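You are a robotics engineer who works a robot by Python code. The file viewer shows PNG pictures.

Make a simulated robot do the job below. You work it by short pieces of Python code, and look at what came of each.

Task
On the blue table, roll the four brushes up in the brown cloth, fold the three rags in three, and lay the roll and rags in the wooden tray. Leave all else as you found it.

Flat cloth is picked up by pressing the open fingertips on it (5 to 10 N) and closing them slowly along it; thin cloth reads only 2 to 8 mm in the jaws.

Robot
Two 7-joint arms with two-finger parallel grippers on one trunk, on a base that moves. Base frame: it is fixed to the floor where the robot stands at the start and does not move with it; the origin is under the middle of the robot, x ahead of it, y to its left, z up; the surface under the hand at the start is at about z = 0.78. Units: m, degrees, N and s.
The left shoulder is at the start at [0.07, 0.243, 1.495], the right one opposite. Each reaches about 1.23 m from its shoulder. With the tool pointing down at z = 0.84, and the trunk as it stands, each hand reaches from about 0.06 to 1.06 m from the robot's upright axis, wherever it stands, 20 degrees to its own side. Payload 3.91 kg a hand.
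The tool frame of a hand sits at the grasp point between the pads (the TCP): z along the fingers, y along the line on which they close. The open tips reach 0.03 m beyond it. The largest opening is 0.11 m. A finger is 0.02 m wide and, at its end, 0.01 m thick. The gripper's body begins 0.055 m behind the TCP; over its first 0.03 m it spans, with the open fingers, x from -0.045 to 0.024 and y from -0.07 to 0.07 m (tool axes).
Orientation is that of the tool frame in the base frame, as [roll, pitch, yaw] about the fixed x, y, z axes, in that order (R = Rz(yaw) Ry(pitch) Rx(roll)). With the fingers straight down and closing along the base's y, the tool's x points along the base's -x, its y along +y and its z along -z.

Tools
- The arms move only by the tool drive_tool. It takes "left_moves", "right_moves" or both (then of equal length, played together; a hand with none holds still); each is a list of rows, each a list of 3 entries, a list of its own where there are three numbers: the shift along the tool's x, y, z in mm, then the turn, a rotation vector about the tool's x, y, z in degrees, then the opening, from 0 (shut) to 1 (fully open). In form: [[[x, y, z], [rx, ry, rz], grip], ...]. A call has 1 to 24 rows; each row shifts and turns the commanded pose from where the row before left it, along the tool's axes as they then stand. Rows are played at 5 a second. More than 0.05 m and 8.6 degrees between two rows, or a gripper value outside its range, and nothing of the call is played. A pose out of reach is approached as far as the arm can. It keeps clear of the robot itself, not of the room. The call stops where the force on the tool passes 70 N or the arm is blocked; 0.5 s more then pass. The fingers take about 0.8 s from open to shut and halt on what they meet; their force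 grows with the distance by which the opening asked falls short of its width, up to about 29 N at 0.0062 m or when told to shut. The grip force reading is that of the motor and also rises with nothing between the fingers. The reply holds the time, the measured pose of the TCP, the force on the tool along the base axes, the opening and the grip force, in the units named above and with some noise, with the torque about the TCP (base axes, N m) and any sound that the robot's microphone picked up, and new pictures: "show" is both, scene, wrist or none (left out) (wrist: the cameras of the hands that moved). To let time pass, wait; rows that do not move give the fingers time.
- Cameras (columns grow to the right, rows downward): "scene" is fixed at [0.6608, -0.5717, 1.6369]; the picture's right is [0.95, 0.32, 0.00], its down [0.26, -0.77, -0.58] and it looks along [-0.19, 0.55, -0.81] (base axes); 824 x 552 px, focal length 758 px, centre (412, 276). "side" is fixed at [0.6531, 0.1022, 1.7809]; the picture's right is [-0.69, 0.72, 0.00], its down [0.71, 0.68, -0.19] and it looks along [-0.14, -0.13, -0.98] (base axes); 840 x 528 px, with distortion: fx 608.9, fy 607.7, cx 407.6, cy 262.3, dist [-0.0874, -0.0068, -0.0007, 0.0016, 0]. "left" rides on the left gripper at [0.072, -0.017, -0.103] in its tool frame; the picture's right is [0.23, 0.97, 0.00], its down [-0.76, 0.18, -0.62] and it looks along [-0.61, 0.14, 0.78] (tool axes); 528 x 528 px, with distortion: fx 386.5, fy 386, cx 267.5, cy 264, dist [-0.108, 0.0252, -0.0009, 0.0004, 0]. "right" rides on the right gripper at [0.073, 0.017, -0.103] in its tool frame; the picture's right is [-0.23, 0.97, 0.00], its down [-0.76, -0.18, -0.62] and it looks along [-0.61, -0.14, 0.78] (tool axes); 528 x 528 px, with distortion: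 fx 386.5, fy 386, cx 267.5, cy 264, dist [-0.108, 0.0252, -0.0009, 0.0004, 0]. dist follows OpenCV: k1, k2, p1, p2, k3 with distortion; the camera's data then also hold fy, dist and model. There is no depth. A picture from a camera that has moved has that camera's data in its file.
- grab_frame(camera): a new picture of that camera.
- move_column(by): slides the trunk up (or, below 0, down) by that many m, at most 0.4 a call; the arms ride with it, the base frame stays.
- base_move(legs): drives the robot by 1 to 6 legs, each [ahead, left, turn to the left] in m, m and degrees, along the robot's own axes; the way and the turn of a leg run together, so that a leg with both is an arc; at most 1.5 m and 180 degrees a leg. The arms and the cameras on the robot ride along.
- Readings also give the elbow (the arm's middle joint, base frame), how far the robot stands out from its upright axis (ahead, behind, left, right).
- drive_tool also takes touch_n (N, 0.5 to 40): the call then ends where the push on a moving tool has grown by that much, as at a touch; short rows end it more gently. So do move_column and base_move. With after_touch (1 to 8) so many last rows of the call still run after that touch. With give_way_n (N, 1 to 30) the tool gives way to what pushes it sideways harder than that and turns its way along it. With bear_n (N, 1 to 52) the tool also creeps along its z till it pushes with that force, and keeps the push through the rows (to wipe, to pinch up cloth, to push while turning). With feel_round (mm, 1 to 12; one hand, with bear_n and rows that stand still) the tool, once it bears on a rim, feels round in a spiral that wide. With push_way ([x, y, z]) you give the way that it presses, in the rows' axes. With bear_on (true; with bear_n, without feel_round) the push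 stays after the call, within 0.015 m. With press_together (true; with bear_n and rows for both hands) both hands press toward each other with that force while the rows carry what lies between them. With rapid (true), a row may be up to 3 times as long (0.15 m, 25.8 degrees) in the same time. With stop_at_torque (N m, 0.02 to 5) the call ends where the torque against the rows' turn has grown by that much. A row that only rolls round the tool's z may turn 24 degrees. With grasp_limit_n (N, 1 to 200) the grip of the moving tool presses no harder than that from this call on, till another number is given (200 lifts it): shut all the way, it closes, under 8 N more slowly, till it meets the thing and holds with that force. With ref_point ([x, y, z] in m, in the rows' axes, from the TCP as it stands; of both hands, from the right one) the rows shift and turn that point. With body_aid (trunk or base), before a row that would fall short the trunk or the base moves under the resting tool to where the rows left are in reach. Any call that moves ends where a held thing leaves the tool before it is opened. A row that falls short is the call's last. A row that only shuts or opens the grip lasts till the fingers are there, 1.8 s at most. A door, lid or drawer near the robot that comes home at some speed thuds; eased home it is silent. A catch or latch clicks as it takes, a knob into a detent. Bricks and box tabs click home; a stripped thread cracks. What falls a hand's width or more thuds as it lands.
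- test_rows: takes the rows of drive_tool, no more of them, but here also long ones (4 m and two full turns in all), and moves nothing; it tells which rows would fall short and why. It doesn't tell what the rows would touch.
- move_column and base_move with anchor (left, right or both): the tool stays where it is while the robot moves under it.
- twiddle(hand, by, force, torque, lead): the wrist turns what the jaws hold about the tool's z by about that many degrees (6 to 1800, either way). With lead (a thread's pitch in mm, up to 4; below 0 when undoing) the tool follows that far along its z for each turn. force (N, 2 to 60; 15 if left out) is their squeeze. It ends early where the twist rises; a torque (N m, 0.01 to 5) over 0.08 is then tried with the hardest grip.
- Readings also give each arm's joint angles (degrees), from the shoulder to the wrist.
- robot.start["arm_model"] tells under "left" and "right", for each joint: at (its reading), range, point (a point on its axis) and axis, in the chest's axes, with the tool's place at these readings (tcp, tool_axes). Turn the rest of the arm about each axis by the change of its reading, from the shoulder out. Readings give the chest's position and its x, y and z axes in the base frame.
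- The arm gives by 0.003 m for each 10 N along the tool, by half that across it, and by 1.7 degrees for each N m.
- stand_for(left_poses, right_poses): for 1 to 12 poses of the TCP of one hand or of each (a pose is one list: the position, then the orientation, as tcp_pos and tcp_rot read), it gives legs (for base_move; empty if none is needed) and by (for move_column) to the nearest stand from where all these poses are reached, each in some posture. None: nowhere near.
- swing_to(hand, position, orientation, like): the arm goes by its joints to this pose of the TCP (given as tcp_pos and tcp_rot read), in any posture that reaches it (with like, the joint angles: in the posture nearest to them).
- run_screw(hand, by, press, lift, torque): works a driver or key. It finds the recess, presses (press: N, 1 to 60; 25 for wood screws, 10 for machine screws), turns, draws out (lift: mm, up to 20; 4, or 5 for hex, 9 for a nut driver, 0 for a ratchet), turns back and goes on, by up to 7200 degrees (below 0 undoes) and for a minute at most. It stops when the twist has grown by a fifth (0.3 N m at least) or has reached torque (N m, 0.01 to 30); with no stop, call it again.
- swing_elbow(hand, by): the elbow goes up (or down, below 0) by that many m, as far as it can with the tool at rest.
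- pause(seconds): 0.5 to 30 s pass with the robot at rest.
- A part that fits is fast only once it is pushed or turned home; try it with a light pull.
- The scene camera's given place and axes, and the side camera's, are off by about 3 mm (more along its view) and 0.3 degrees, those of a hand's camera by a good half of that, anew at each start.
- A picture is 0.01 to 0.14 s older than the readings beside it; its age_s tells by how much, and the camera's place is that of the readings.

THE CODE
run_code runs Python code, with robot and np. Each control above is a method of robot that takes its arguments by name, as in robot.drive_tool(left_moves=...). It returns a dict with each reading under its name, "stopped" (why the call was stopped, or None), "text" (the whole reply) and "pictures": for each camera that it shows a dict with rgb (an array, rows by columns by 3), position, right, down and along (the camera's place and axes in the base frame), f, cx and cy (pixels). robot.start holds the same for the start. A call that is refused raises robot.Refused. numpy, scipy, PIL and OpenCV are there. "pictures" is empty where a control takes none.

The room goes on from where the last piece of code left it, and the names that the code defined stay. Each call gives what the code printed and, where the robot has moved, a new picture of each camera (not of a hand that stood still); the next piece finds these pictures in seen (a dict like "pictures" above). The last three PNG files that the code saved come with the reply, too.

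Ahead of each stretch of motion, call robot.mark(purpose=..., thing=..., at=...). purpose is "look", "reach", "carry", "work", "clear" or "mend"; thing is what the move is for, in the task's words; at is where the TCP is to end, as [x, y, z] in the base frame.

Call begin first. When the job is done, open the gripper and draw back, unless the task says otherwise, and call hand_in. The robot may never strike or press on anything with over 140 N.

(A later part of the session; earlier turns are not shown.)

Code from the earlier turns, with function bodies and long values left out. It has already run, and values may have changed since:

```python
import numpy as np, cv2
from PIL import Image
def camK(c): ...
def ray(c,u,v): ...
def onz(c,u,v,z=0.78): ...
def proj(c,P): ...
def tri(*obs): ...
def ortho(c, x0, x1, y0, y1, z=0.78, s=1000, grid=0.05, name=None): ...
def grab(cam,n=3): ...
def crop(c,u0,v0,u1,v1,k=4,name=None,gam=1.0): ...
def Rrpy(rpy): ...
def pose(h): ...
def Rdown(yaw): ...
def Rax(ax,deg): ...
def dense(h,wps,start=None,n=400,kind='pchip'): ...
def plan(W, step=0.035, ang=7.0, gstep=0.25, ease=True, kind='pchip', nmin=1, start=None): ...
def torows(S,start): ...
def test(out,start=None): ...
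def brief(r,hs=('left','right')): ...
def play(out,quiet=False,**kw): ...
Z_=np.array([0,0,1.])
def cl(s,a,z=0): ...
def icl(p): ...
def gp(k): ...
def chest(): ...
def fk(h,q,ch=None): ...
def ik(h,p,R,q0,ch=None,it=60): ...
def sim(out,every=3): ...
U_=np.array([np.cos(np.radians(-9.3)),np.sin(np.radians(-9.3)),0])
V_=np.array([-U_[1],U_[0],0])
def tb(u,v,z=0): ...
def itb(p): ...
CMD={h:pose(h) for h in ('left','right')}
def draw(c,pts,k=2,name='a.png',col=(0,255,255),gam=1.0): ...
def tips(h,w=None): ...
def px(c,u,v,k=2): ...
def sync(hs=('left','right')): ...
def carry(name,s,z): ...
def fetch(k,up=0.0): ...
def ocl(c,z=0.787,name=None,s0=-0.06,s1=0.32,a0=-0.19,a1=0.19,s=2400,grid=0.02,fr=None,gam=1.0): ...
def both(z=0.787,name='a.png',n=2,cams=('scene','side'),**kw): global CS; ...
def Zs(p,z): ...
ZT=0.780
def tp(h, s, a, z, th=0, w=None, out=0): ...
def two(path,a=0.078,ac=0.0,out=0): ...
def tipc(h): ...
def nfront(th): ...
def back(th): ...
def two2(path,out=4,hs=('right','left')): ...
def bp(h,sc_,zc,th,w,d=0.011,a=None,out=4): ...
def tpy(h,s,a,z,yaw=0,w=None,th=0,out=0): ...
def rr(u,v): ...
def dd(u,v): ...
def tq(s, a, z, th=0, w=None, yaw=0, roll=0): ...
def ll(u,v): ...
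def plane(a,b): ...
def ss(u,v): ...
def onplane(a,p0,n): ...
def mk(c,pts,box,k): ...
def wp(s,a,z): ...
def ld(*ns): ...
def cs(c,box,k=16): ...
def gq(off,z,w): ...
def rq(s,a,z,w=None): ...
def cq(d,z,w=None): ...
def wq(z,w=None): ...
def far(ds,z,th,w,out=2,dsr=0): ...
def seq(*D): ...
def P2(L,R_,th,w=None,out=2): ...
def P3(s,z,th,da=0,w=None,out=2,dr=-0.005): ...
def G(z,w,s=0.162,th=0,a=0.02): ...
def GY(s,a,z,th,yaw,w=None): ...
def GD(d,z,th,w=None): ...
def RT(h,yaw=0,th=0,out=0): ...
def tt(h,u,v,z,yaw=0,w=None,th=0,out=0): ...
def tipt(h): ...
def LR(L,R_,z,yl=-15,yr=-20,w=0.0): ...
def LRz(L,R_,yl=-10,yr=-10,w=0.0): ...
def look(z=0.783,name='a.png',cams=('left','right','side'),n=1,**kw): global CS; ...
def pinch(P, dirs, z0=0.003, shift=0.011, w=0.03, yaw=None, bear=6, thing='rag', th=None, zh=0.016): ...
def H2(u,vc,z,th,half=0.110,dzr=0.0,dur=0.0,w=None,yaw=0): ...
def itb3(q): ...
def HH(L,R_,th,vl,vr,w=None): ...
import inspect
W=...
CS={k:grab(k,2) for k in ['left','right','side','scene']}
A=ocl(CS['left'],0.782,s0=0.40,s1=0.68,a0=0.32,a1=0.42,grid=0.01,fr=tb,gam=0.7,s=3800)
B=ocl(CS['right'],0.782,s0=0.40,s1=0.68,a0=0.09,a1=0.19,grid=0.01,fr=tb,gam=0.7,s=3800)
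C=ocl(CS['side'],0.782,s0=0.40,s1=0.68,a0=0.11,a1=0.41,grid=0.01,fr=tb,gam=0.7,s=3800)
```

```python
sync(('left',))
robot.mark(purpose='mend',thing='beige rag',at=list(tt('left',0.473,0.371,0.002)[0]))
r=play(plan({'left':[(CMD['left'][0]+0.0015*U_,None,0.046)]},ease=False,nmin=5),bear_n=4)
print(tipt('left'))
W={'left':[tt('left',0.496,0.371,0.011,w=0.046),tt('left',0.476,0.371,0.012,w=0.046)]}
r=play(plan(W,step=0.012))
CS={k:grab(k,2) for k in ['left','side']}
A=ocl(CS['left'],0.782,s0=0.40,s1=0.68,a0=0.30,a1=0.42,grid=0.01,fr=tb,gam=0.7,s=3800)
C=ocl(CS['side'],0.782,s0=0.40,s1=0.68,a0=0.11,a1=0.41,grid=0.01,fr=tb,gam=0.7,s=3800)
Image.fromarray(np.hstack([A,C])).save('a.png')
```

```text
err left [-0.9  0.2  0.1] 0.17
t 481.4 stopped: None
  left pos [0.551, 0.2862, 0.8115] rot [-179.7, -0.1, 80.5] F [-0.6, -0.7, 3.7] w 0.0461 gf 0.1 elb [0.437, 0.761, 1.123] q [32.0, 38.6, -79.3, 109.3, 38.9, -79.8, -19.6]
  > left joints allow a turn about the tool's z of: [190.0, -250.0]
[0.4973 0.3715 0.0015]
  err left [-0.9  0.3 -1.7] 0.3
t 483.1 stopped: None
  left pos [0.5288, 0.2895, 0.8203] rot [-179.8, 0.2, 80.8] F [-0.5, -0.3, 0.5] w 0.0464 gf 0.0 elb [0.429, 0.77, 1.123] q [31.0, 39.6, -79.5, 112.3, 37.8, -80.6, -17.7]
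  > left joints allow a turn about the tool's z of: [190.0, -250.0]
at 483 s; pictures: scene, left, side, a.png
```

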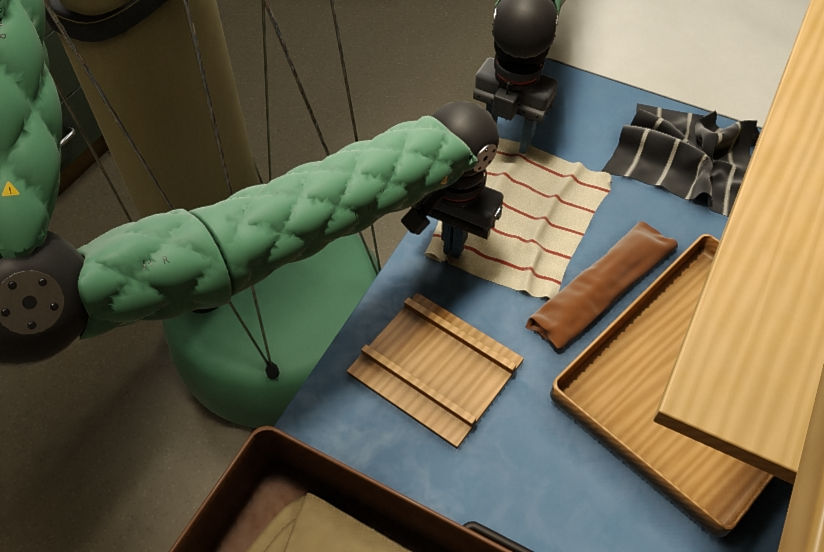

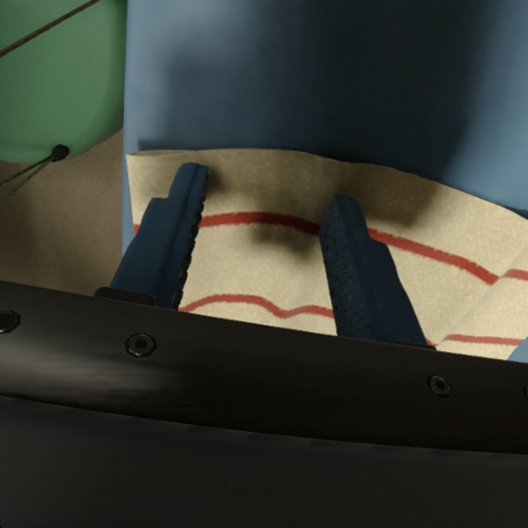

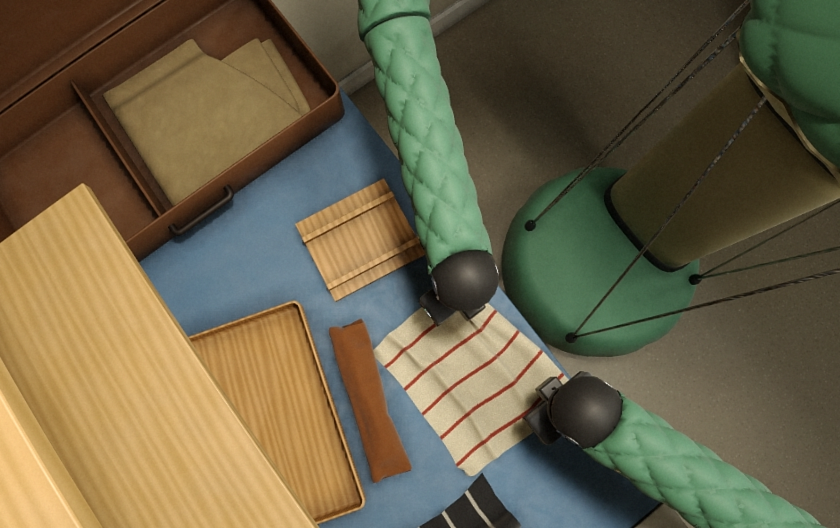

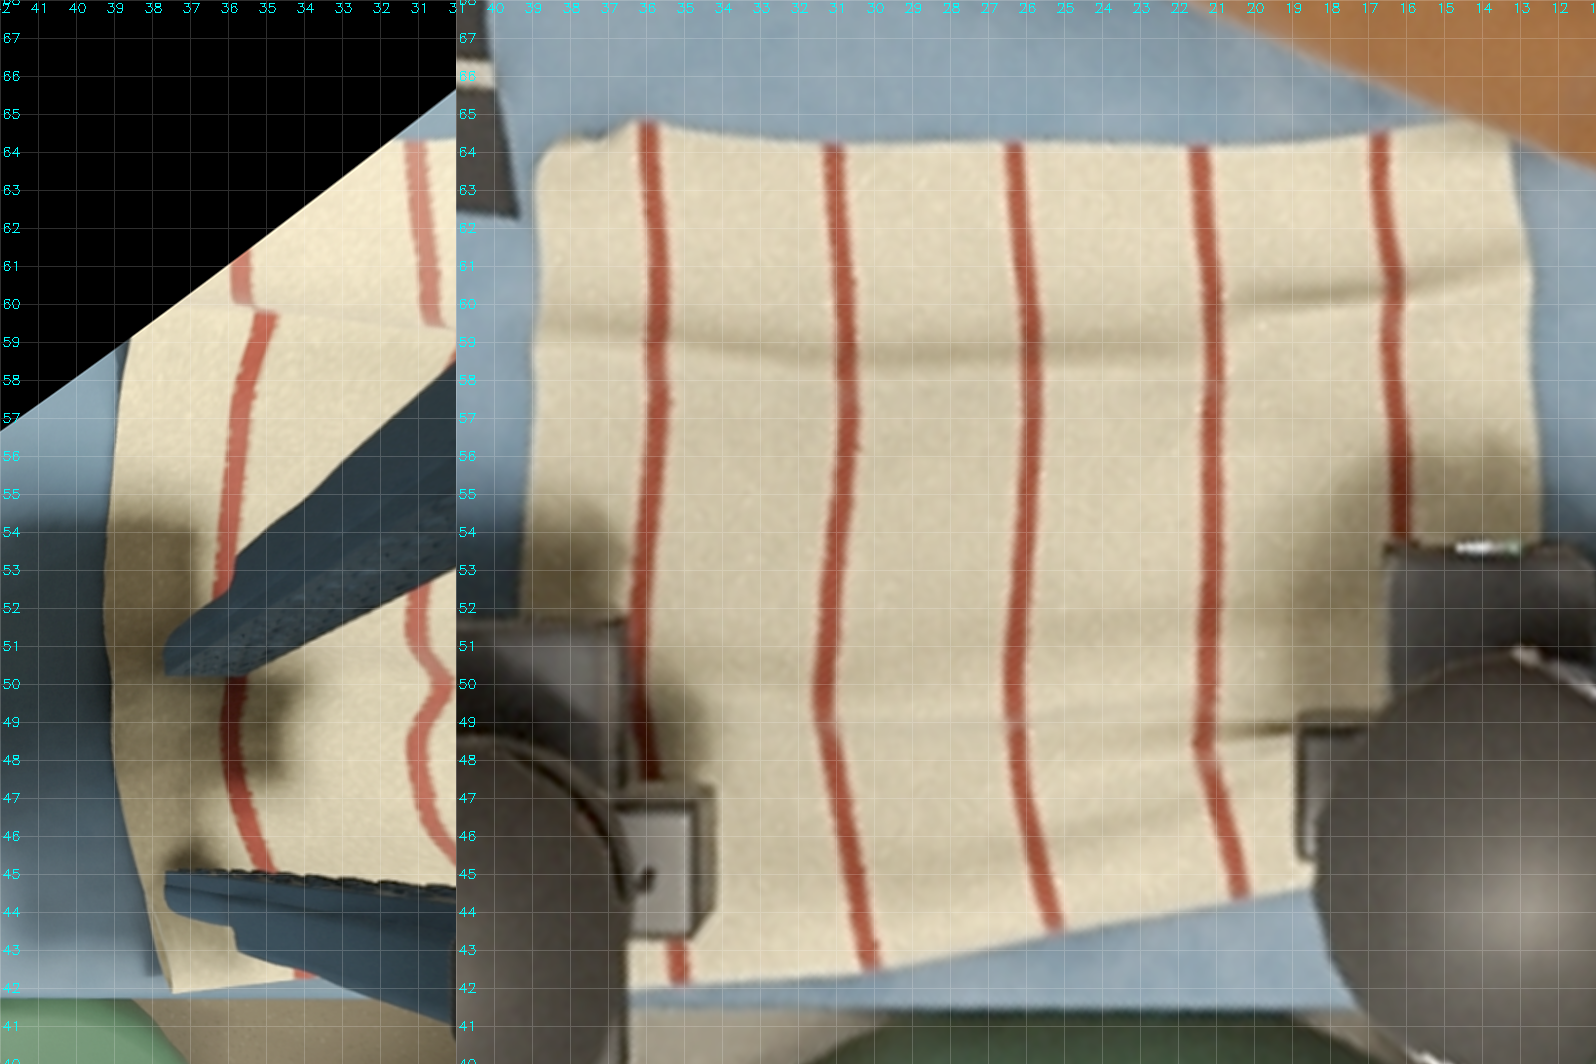

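```python
r=play(plan({'left':[tt('left',0.477,0.371,0.0022,w=0.050)]},step=0.006,ease=False),quiet=True)
sync(('left',))
robot.mark(purpose='work',thing='beige rag',at=list(CMD['left'][0]))
r=play(plan({'left':[(CMD['left'][0],None,0.0)]},ease=False,nmin=8),bear_n=8)
print(tipt('left')); CMD['left']=(CMD['left'][0]-0.0025*Z_,CMD['left'][1])
CS={k:grab(k,2) for k in ['left','side']}
A=ocl(CS['left'],0.782,s0=0.40,s1=0.68,a0=0.30,a1=0.42,grid=0.01,fr=tb,gam=0.7,s=3800)
C=ocl(CS['side'],0.782,s0=0.40,s1=0.68,a0=0.11,a1=0.41,grid=0.01,fr=tb,gam=0.7,s=3800)
Image.fromarray(np.hstack([A,C])).save('a.png')
```

```text
err left [-0.7 -0.2 -0.4] 0.41
t 488.0 stopped: None
  left pos [0.5298, 0.2879, 0.8117] rot [-180.0, 0.2, 80.5] F [-1.0, -0.2, 5.6] w 0.0023 gf 28.9 elb [0.428, 0.767, 1.12] q [30.7, 39.2, -79.6, 111.2, 37.3, -79.9, -18.2]
  > left joints allow a turn about the tool's z of: [190.0, -250.0]
[0.4763 0.3696 0.0017]
at 488 s; pictures: scene, left, side, a.png
```

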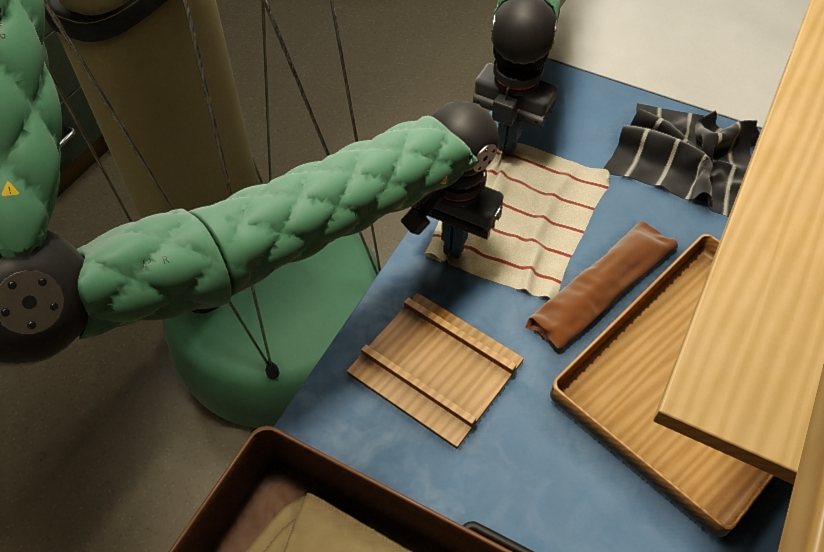

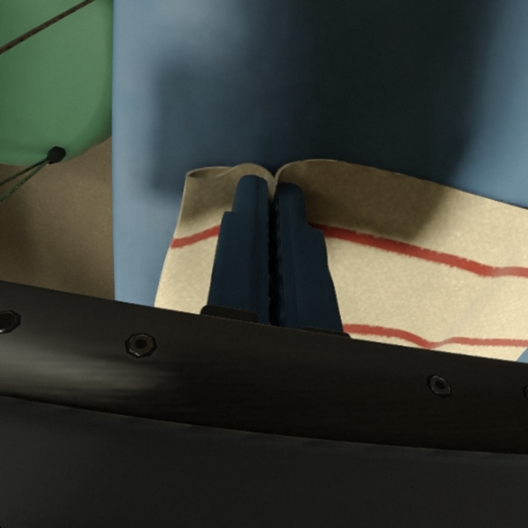

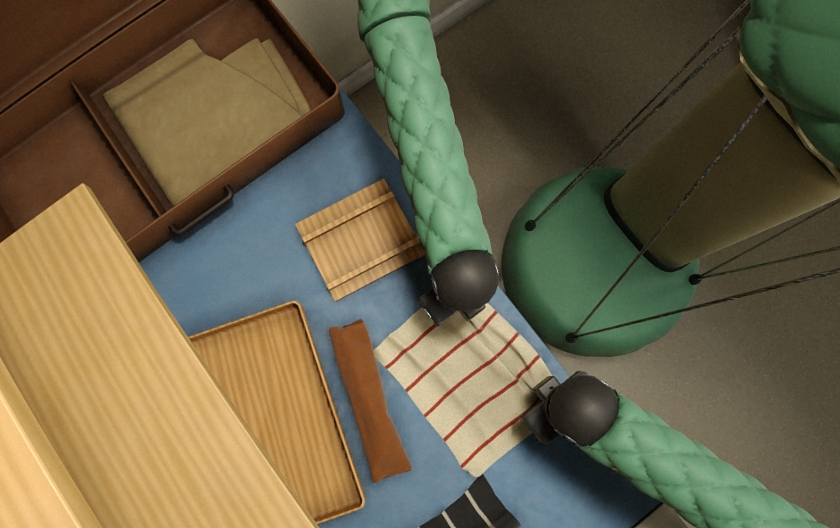

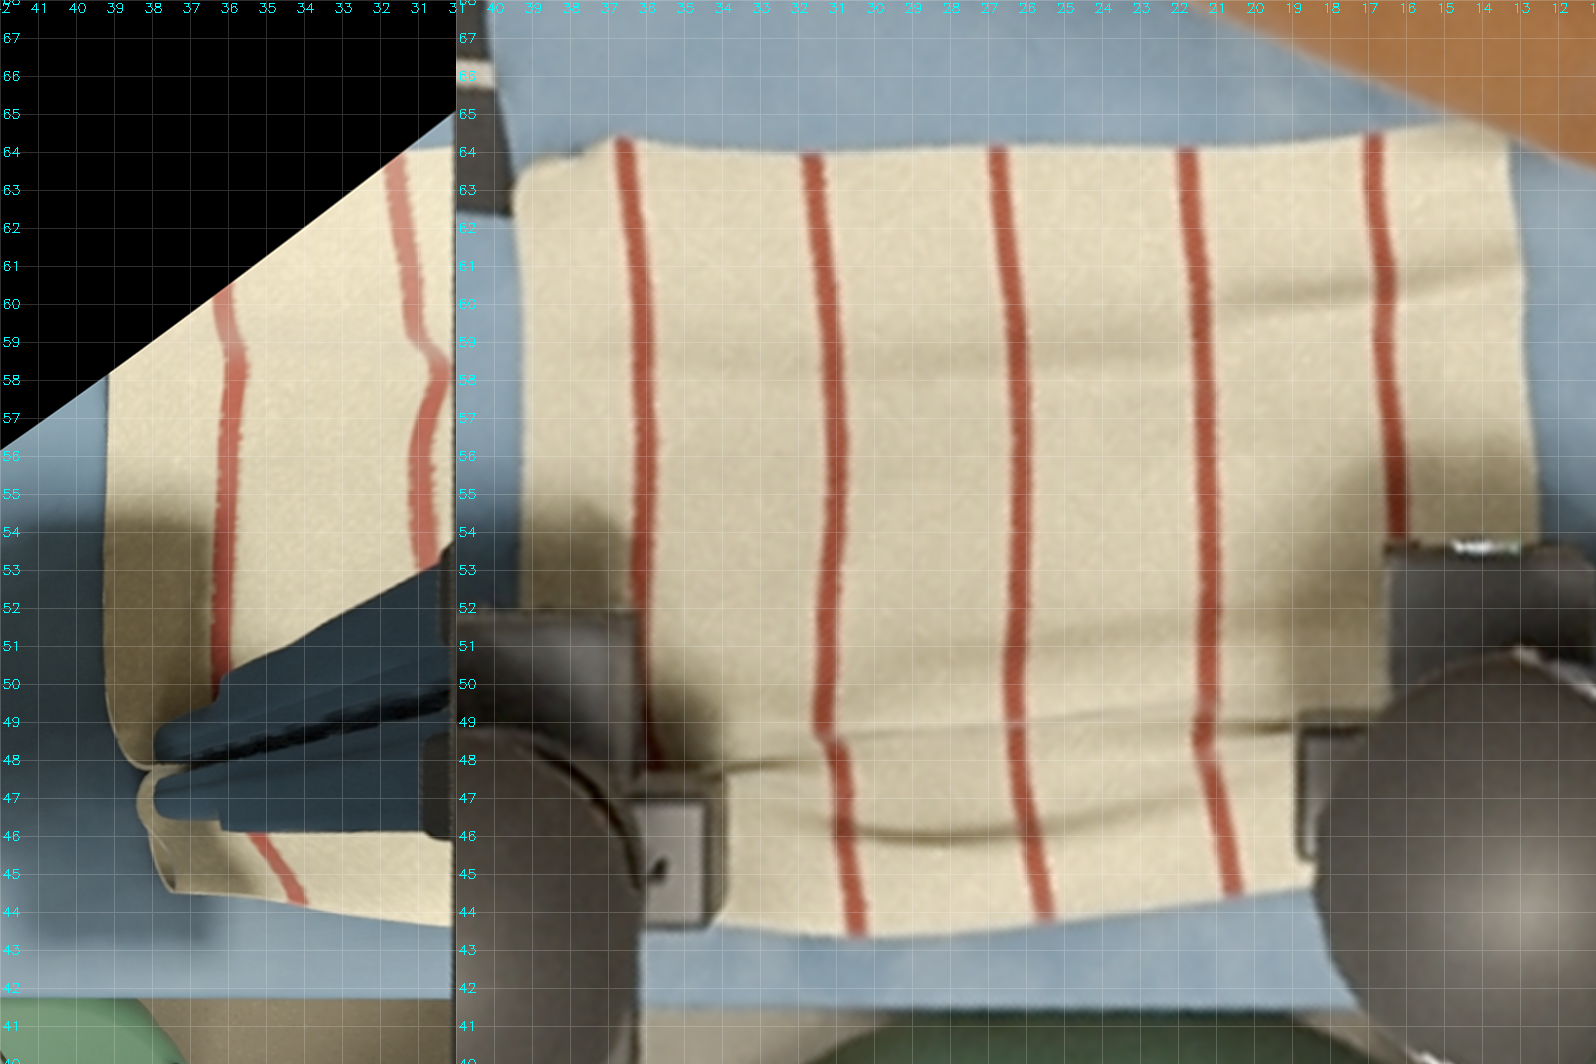

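```python
W=seq(HH((0.478,0.02),(0.492,0.02),0,0.368,0.144),
      HH((0.48,0.10),(0.485,0.10),0,0.350,0.125),
      HH((0.455,0.168),(0.455,0.168),0,0.330,0.104),
      HH((0.430,0.186),(0.430,0.186),0,0.325,0.099))
out=plan(W,step=0.028)
robot.mark(purpose='work',thing='beige rag',at=list(W['left'][-1][0]))
r=play(out)
W=seq(HH((0.52,0.076),(0.52,0.076),0,0.325,0.099),HH((0.48,0.06),(0.48,0.06),-35,0.325,0.099),HH((0.448,0.018),(0.448,0.018),-65,0.325,0.099))
o=plan(W,step=0.028); sim(o,6); test(o)
```

```text
err left [0.1 0.4 0.3] 0.33
  err right [-0.2 -0.3  1.4] 0.25
t 491.0 stopped: None
  left pos [0.477, 0.2516, 0.9963] rot [-179.9, 0.1, 81.0] F [-0.5, -0.1, 0.4] w 0.0023 gf 29.0 elb [0.462, 0.752, 1.136] q [35.5, 37.9, -75.7, 130.7, 43.8, -99.0, -7.0]
  right pos [0.4401, 0.0279, 0.9974] rot [-179.8, -0.1, -99.2] F [0.0, -0.1, -0.3] w 0.0023 gf 26.2 elb [0.206, -0.416, 1.191] q [30.2, 51.9, -69.2, 134.9, 44.8, -93.0, -14.7]
  > left joints allow a turn about the tool's z of: [210.0, -200.0]
  > right joints allow a turn about the tool's z of: [220.0, -170.0]
left 0 elb [0.464 0.748 1.137] wr [0.491 0.249 1.172] q [ 36.  37. -76. 127.  44. -97. -10.] 0.0
left 6 elb [0.465 0.726 1.124] wr [0.561 0.238 1.072] q [ 35.  35. -77. 112.  41. -87. -18.] 0.0001
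left 12 elb [0.393 0.759 1.093] wr [0.38  0.267 1.004] q [ 26.  38. -88. 119. -13. -81.  -0.] 0.0
left 17 elb [0.346 0.749 1.062] wr [0.298 0.281 0.891] q [ 20.  35. -94. 110. -48. -82.  14.] 0.0
right 0 elb [ 0.21  -0.411  1.186] wr [0.455 0.026 1.172] q [ 31.  51. -69. 131.  46. -91. -17.] 0.0
right 6 elb [ 0.23  -0.381  1.158] wr [0.525 0.014 1.072] q [ 30.  46. -71. 116.  43. -83. -24.] 0.0001
right 12 elb [ 0.129 -0.388  1.136] wr [0.344 0.044 1.004] q [ 16.  50. -76. 123. -14. -71.  -4.] 0.0
right 17 elb [ 0.077 -0.358  1.101] wr [0.261 0.058 0.891] q [  8.  46. -79. 113. -53. -70.  14.] 0.0
every row is in reach
at 491 s; pictures: scene, right, left, side
```

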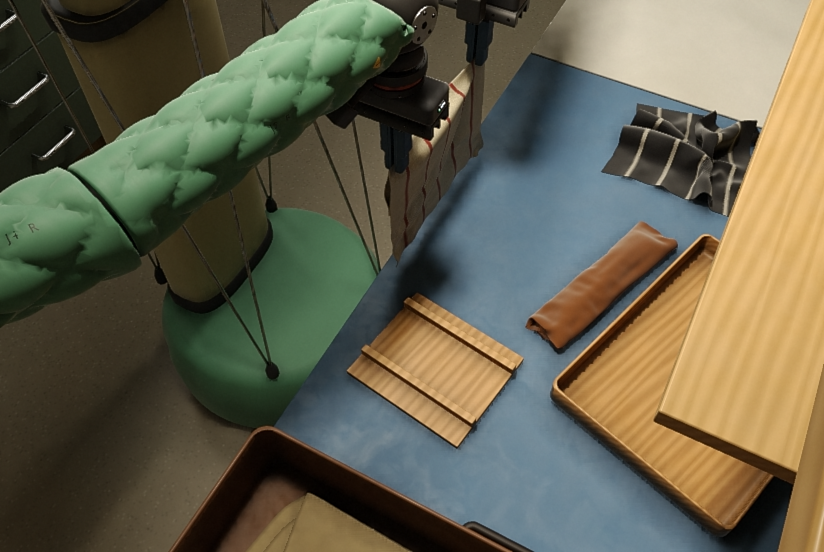

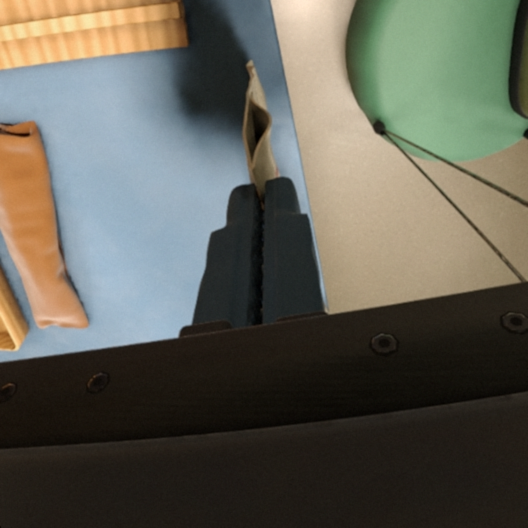

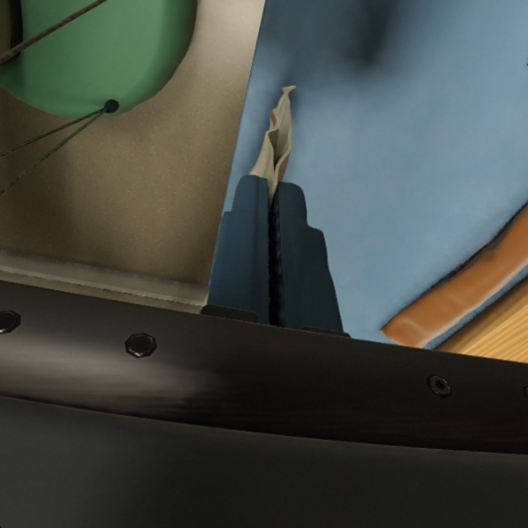

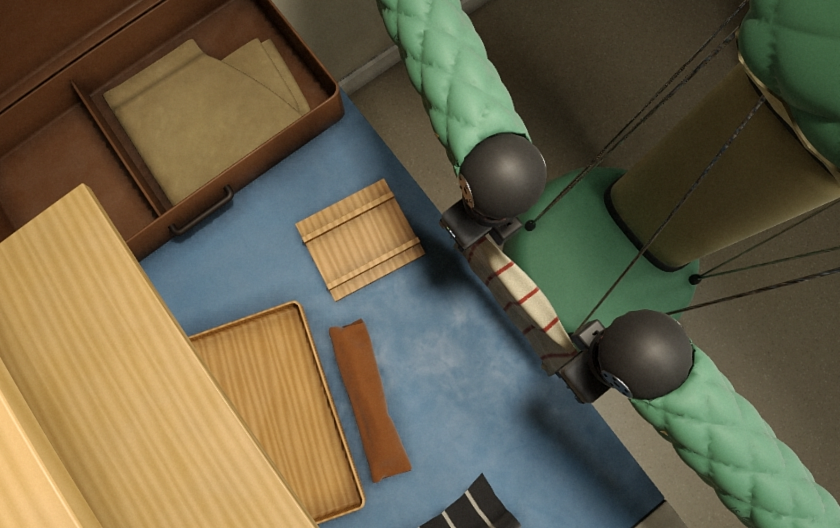

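```python
CS={k:grab(k,3) for k in ['left','right','side','scene']}
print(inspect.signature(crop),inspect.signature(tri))
def zoom(c,x0,y0,x1,y1,k):
    im=Image.fromarray(np.clip(255*(np.asarray(c['rgb'],float)[y0:y1,x0:x1]/255)**0.7,0,255).astype(np.uint8)).resize(((x1-x0)*k,(y1-y0)*k),Image.BICUBIC)
    a=np.array(im)
    for x in range((x0+9)//10*10,x1,10):
        cv2.line(a,(int((x-x0+.5)*k),0),(int((x-x0+.5)*k),6),(0,255,255),1)
        if x%20==0: cv2.putText(a,str(x),(int((x-x0)*k)-10,20),0,0.4,(0,255,255),1)
    for y in range((y0+9)//10*10,y1,10):
        cv2.line(a,(0,int((y-y0+.5)*k)),(6,int((y-y0+.5)*k)),(0,255,255),1)
        if y%20==0: cv2.putText(a,str(y),(8,int((y-y0+.5)*k)+4),0,0.4,(0,255,255),1)
    return a
Image.fromarray(np.hstack([zoom(CS['left'],230,50,320,210,6),zoom(CS['right'],220,50,310,210,6),zoom(CS['scene'],370,110,500,270,6)])).save('a.png')
```

```text
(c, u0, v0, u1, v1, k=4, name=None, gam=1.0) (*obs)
at 493 s; pictures: a.png
```

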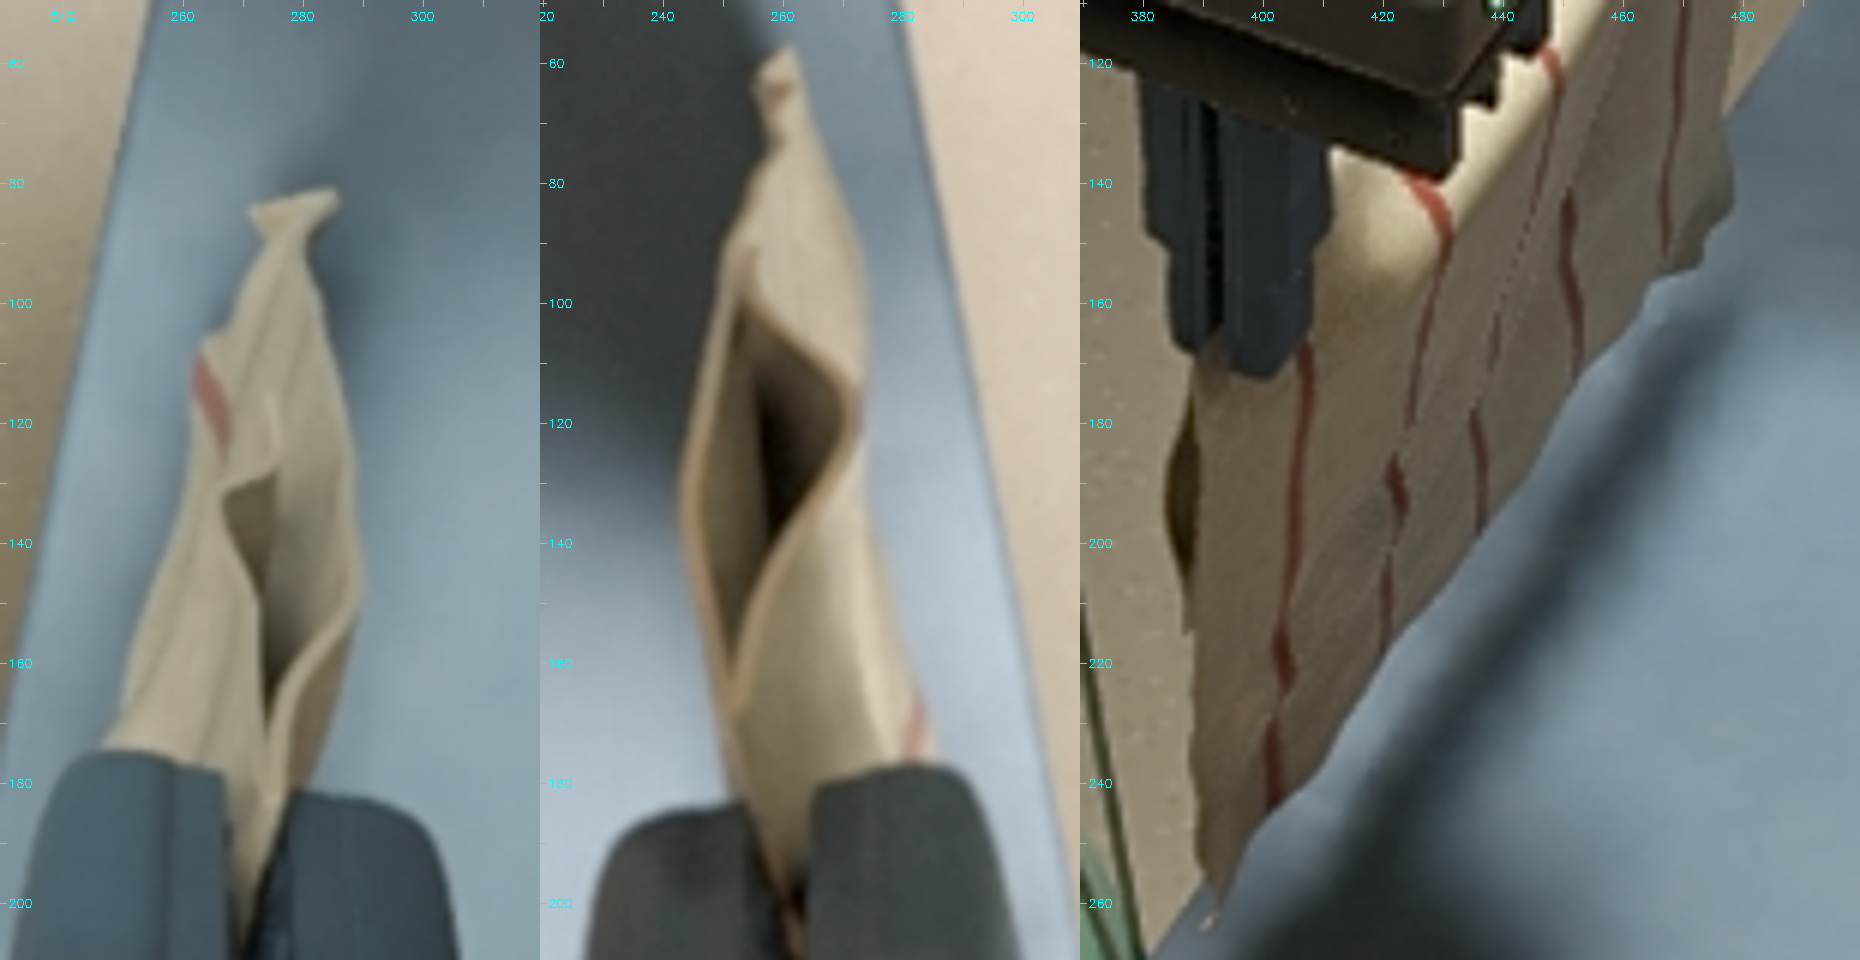

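```python
def T3(*obs):
    p=tri(*obs)
    p=p[0] if isinstance(p,tuple) else p
    return np.array([p@U_,p@V_,p[2]-ZT]).round(4)
print(T3((CS['scene'],391,264),(CS['right'],261,57)))
print(T3((CS['scene'],388,215),(CS['right'],255,90)))
print(T3((CS['scene'],478,143),(CS['left'],286,82)))
print(tipt('left'),tipt('right'))
```

```text
[0.4293 0.0744 0.0194]
[0.4295 0.0709 0.1272]
[0.4398 0.3349 0.0268]
[0.43   0.3253 0.1863] [0.4299 0.0986 0.1874]
at 493 s; pictures: none, as the robot has not moved
```

```python
def S2(u,z,th,vl=0.325,vr=0.099,w=None,du=0): return HH((u+du,z),(u,z),th,vl,vr,w)
W=seq(S2(0.436,0.168,2),S2(0.458,0.146,5),S2(0.497,0.107,7),S2(0.528,0.076,4))
robot.mark(purpose='work',thing='beige rag',at=list(W['left'][-1][0]))
r=play(plan(W,step=0.020))
CS={k:grab(k,2) for k in ['left','right','side','scene']}
Image.fromarray(ocl(CS['side'],0.782,s0=0.39,s1=0.60,a0=0.04,a1=0.40,grid=0.01,fr=tb,gam=0.7,s=4200)).save('a.png')
```

```text
err left [ 0.5  0.9 -0. ] 0.32
  err right [ 0.1 -0.5  0.8] 0.32
t 495.0 stopped: None
  left pos [0.5761, 0.236, 0.8859] rot [-175.9, 0.0, 81.0] F [-0.5, -0.3, 0.6] w 0.0023 gf 29.4 elb [0.471, 0.722, 1.124] q [35.9, 34.4, -75.1, 111.0, 46.6, -89.2, -18.9]
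  right pos [0.5392, 0.0115, 0.8867] rot [176.0, -0.3, -99.2] F [-0.3, 0.3, -0.6] w 0.0023 gf 26.0 elb [0.241, -0.378, 1.159] q [31.6, 45.6, -69.6, 114.6, 48.1, -85.8, -25.9]
  > left joints allow a turn about the tool's z of: [180.0, -250.0]
  > right joints allow a turn about the tool's z of: [260.0, -160.0]
at 495 s; pictures: scene, right, left, side, a.png
```

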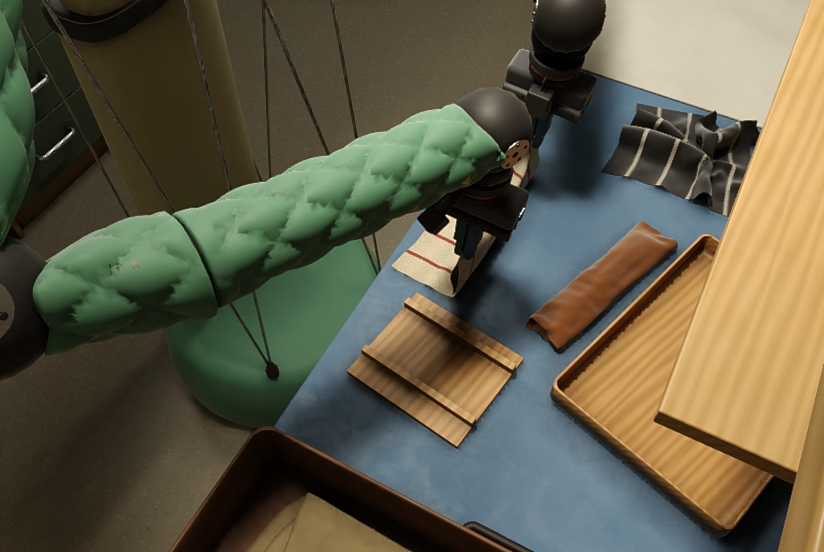

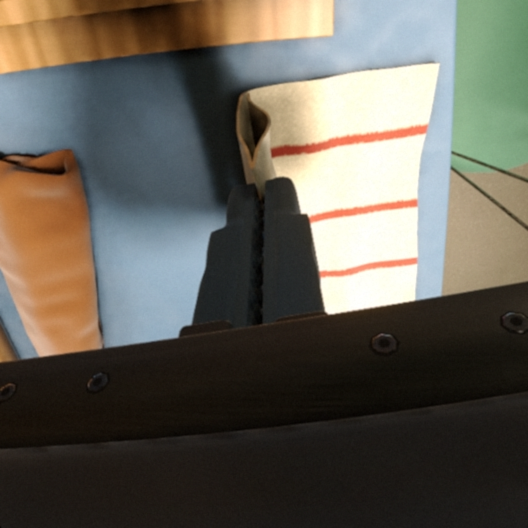

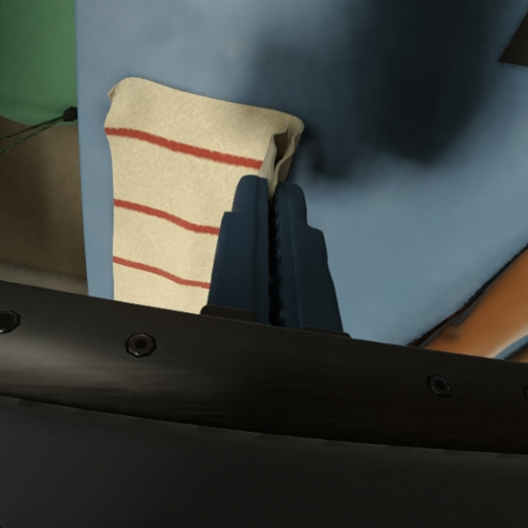

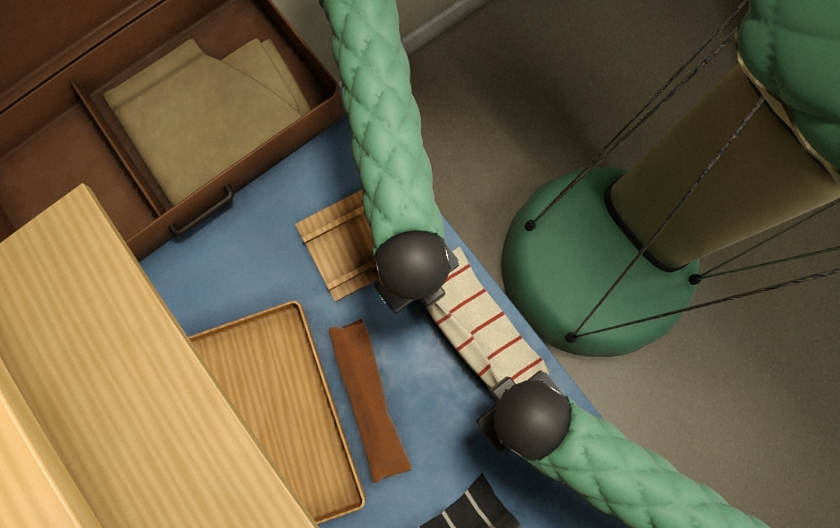

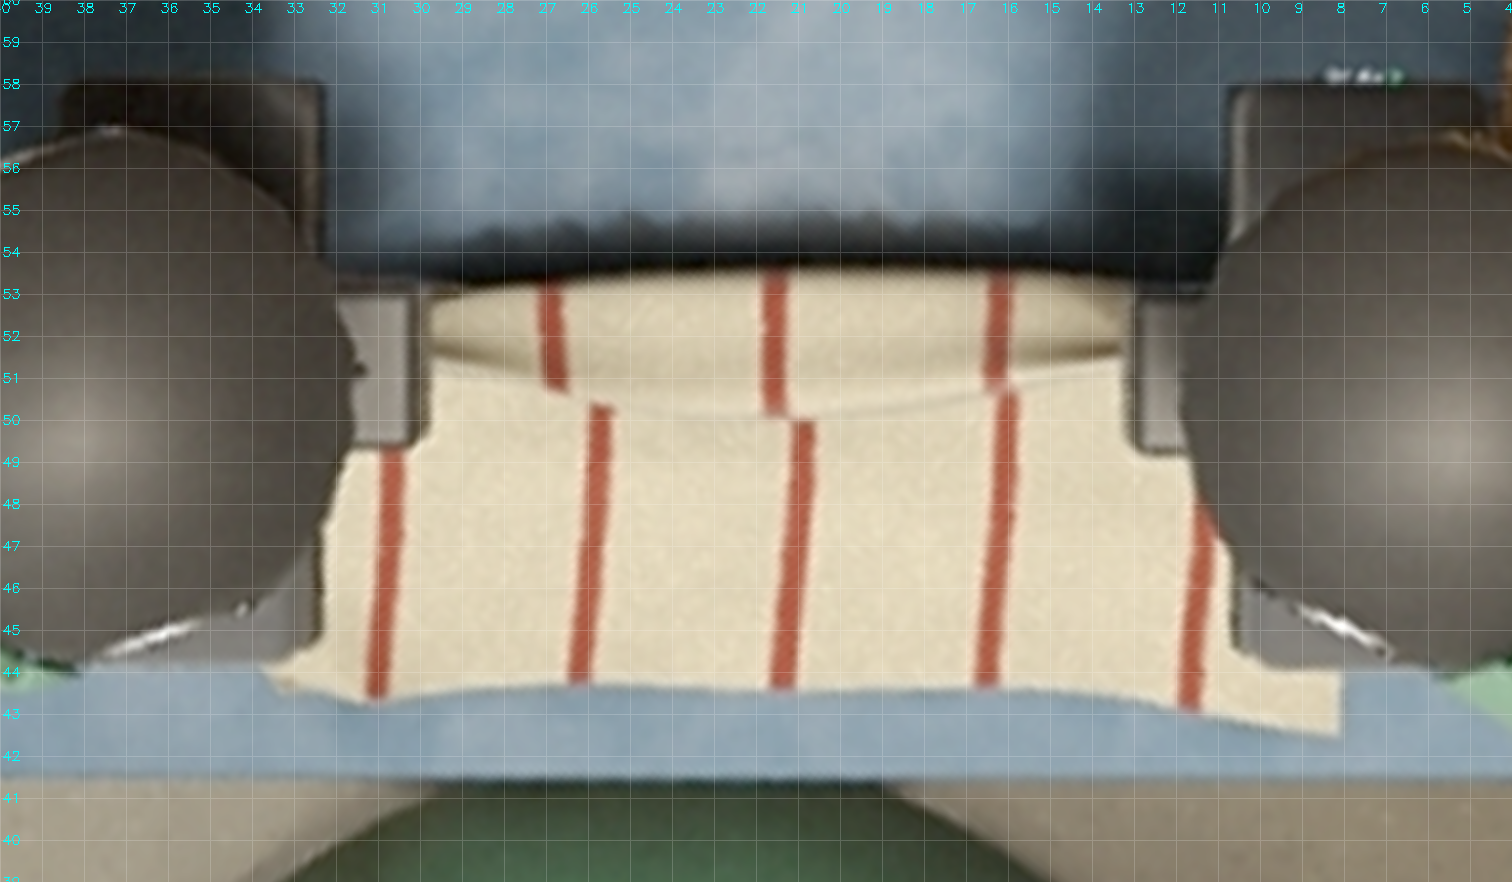

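```python
def arc(uc,r,phis,ths,sgn=-1,z0=0.004,**kw):
    return [S2(uc+sgn*r*np.sin(np.radians(p)),z0+r*np.cos(np.radians(p)),t,**kw) for p,t in zip(phis,ths)]
W=seq(*arc(0.528,0.072,[15,35,58,81],[-8,-26,-46,-64]))
robot.mark(purpose='work',thing='beige rag',at=list(W['left'][-1][0]))
r=play(plan(W,step=0.020),quiet=True)
CS={k:grab(k,1) for k in ['left','right','side']}
Image.fromarray(np.hstack([CS['left']['rgb'],CS['right']['rgb']])).save('b.png')
W=seq(S2(0.456,0.0185,-64,w=0.013),S2(0.440,0.024,-62,w=0.016),S2(0.415,0.045,-54,w=0.022),S2(0.41,0.08,-42,w=0.022))
robot.mark(purpose='clear',thing='beige rag',at=list(W['left'][-1][0]))
r=play(plan(W,step=0.018,gstep=0.06))
CS={k:grab(k,2) for k in ['left','right','side','scene']}
Image.fromarray(ocl(CS['side'],0.784,s0=0.39,s1=0.60,a0=0.04,a1=0.40,grid=0.01,fr=tb,gam=0.7,s=4200)).save('a.png')
```

```text
err left [-0.5  0.1  0.1] 0.42
  err right [-1.  -0.1  1.5] 0.3
t 501.0 stopped: None
  left pos [0.4368, 0.2578, 0.8824] rot [138.0, -0.3, 81.0] F [-0.2, 0.5, 0.6] w 0.022 gf 0.0 elb [0.363, 0.772, 1.083] q [22.0, 38.7, -90.4, 125.9, -20.5, -87.6, 1.0]
  right pos [0.3998, 0.0346, 0.8838] rot [-138.2, -0.2, -99.2] F [0.5, -0.5, 0.8] w 0.0216 gf 0.0 elb [0.089, -0.396, 1.14] q [10.5, 51.8, -77.5, 129.9, -22.1, -76.0, -2.4]
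  > left joints allow a turn about the tool's z of: [220.0, -230.0]
  > right joints allow a turn about the tool's z of: [260.0, -210.0]
at 501 s; pictures: scene, right, left, side, b.png, a.png
```

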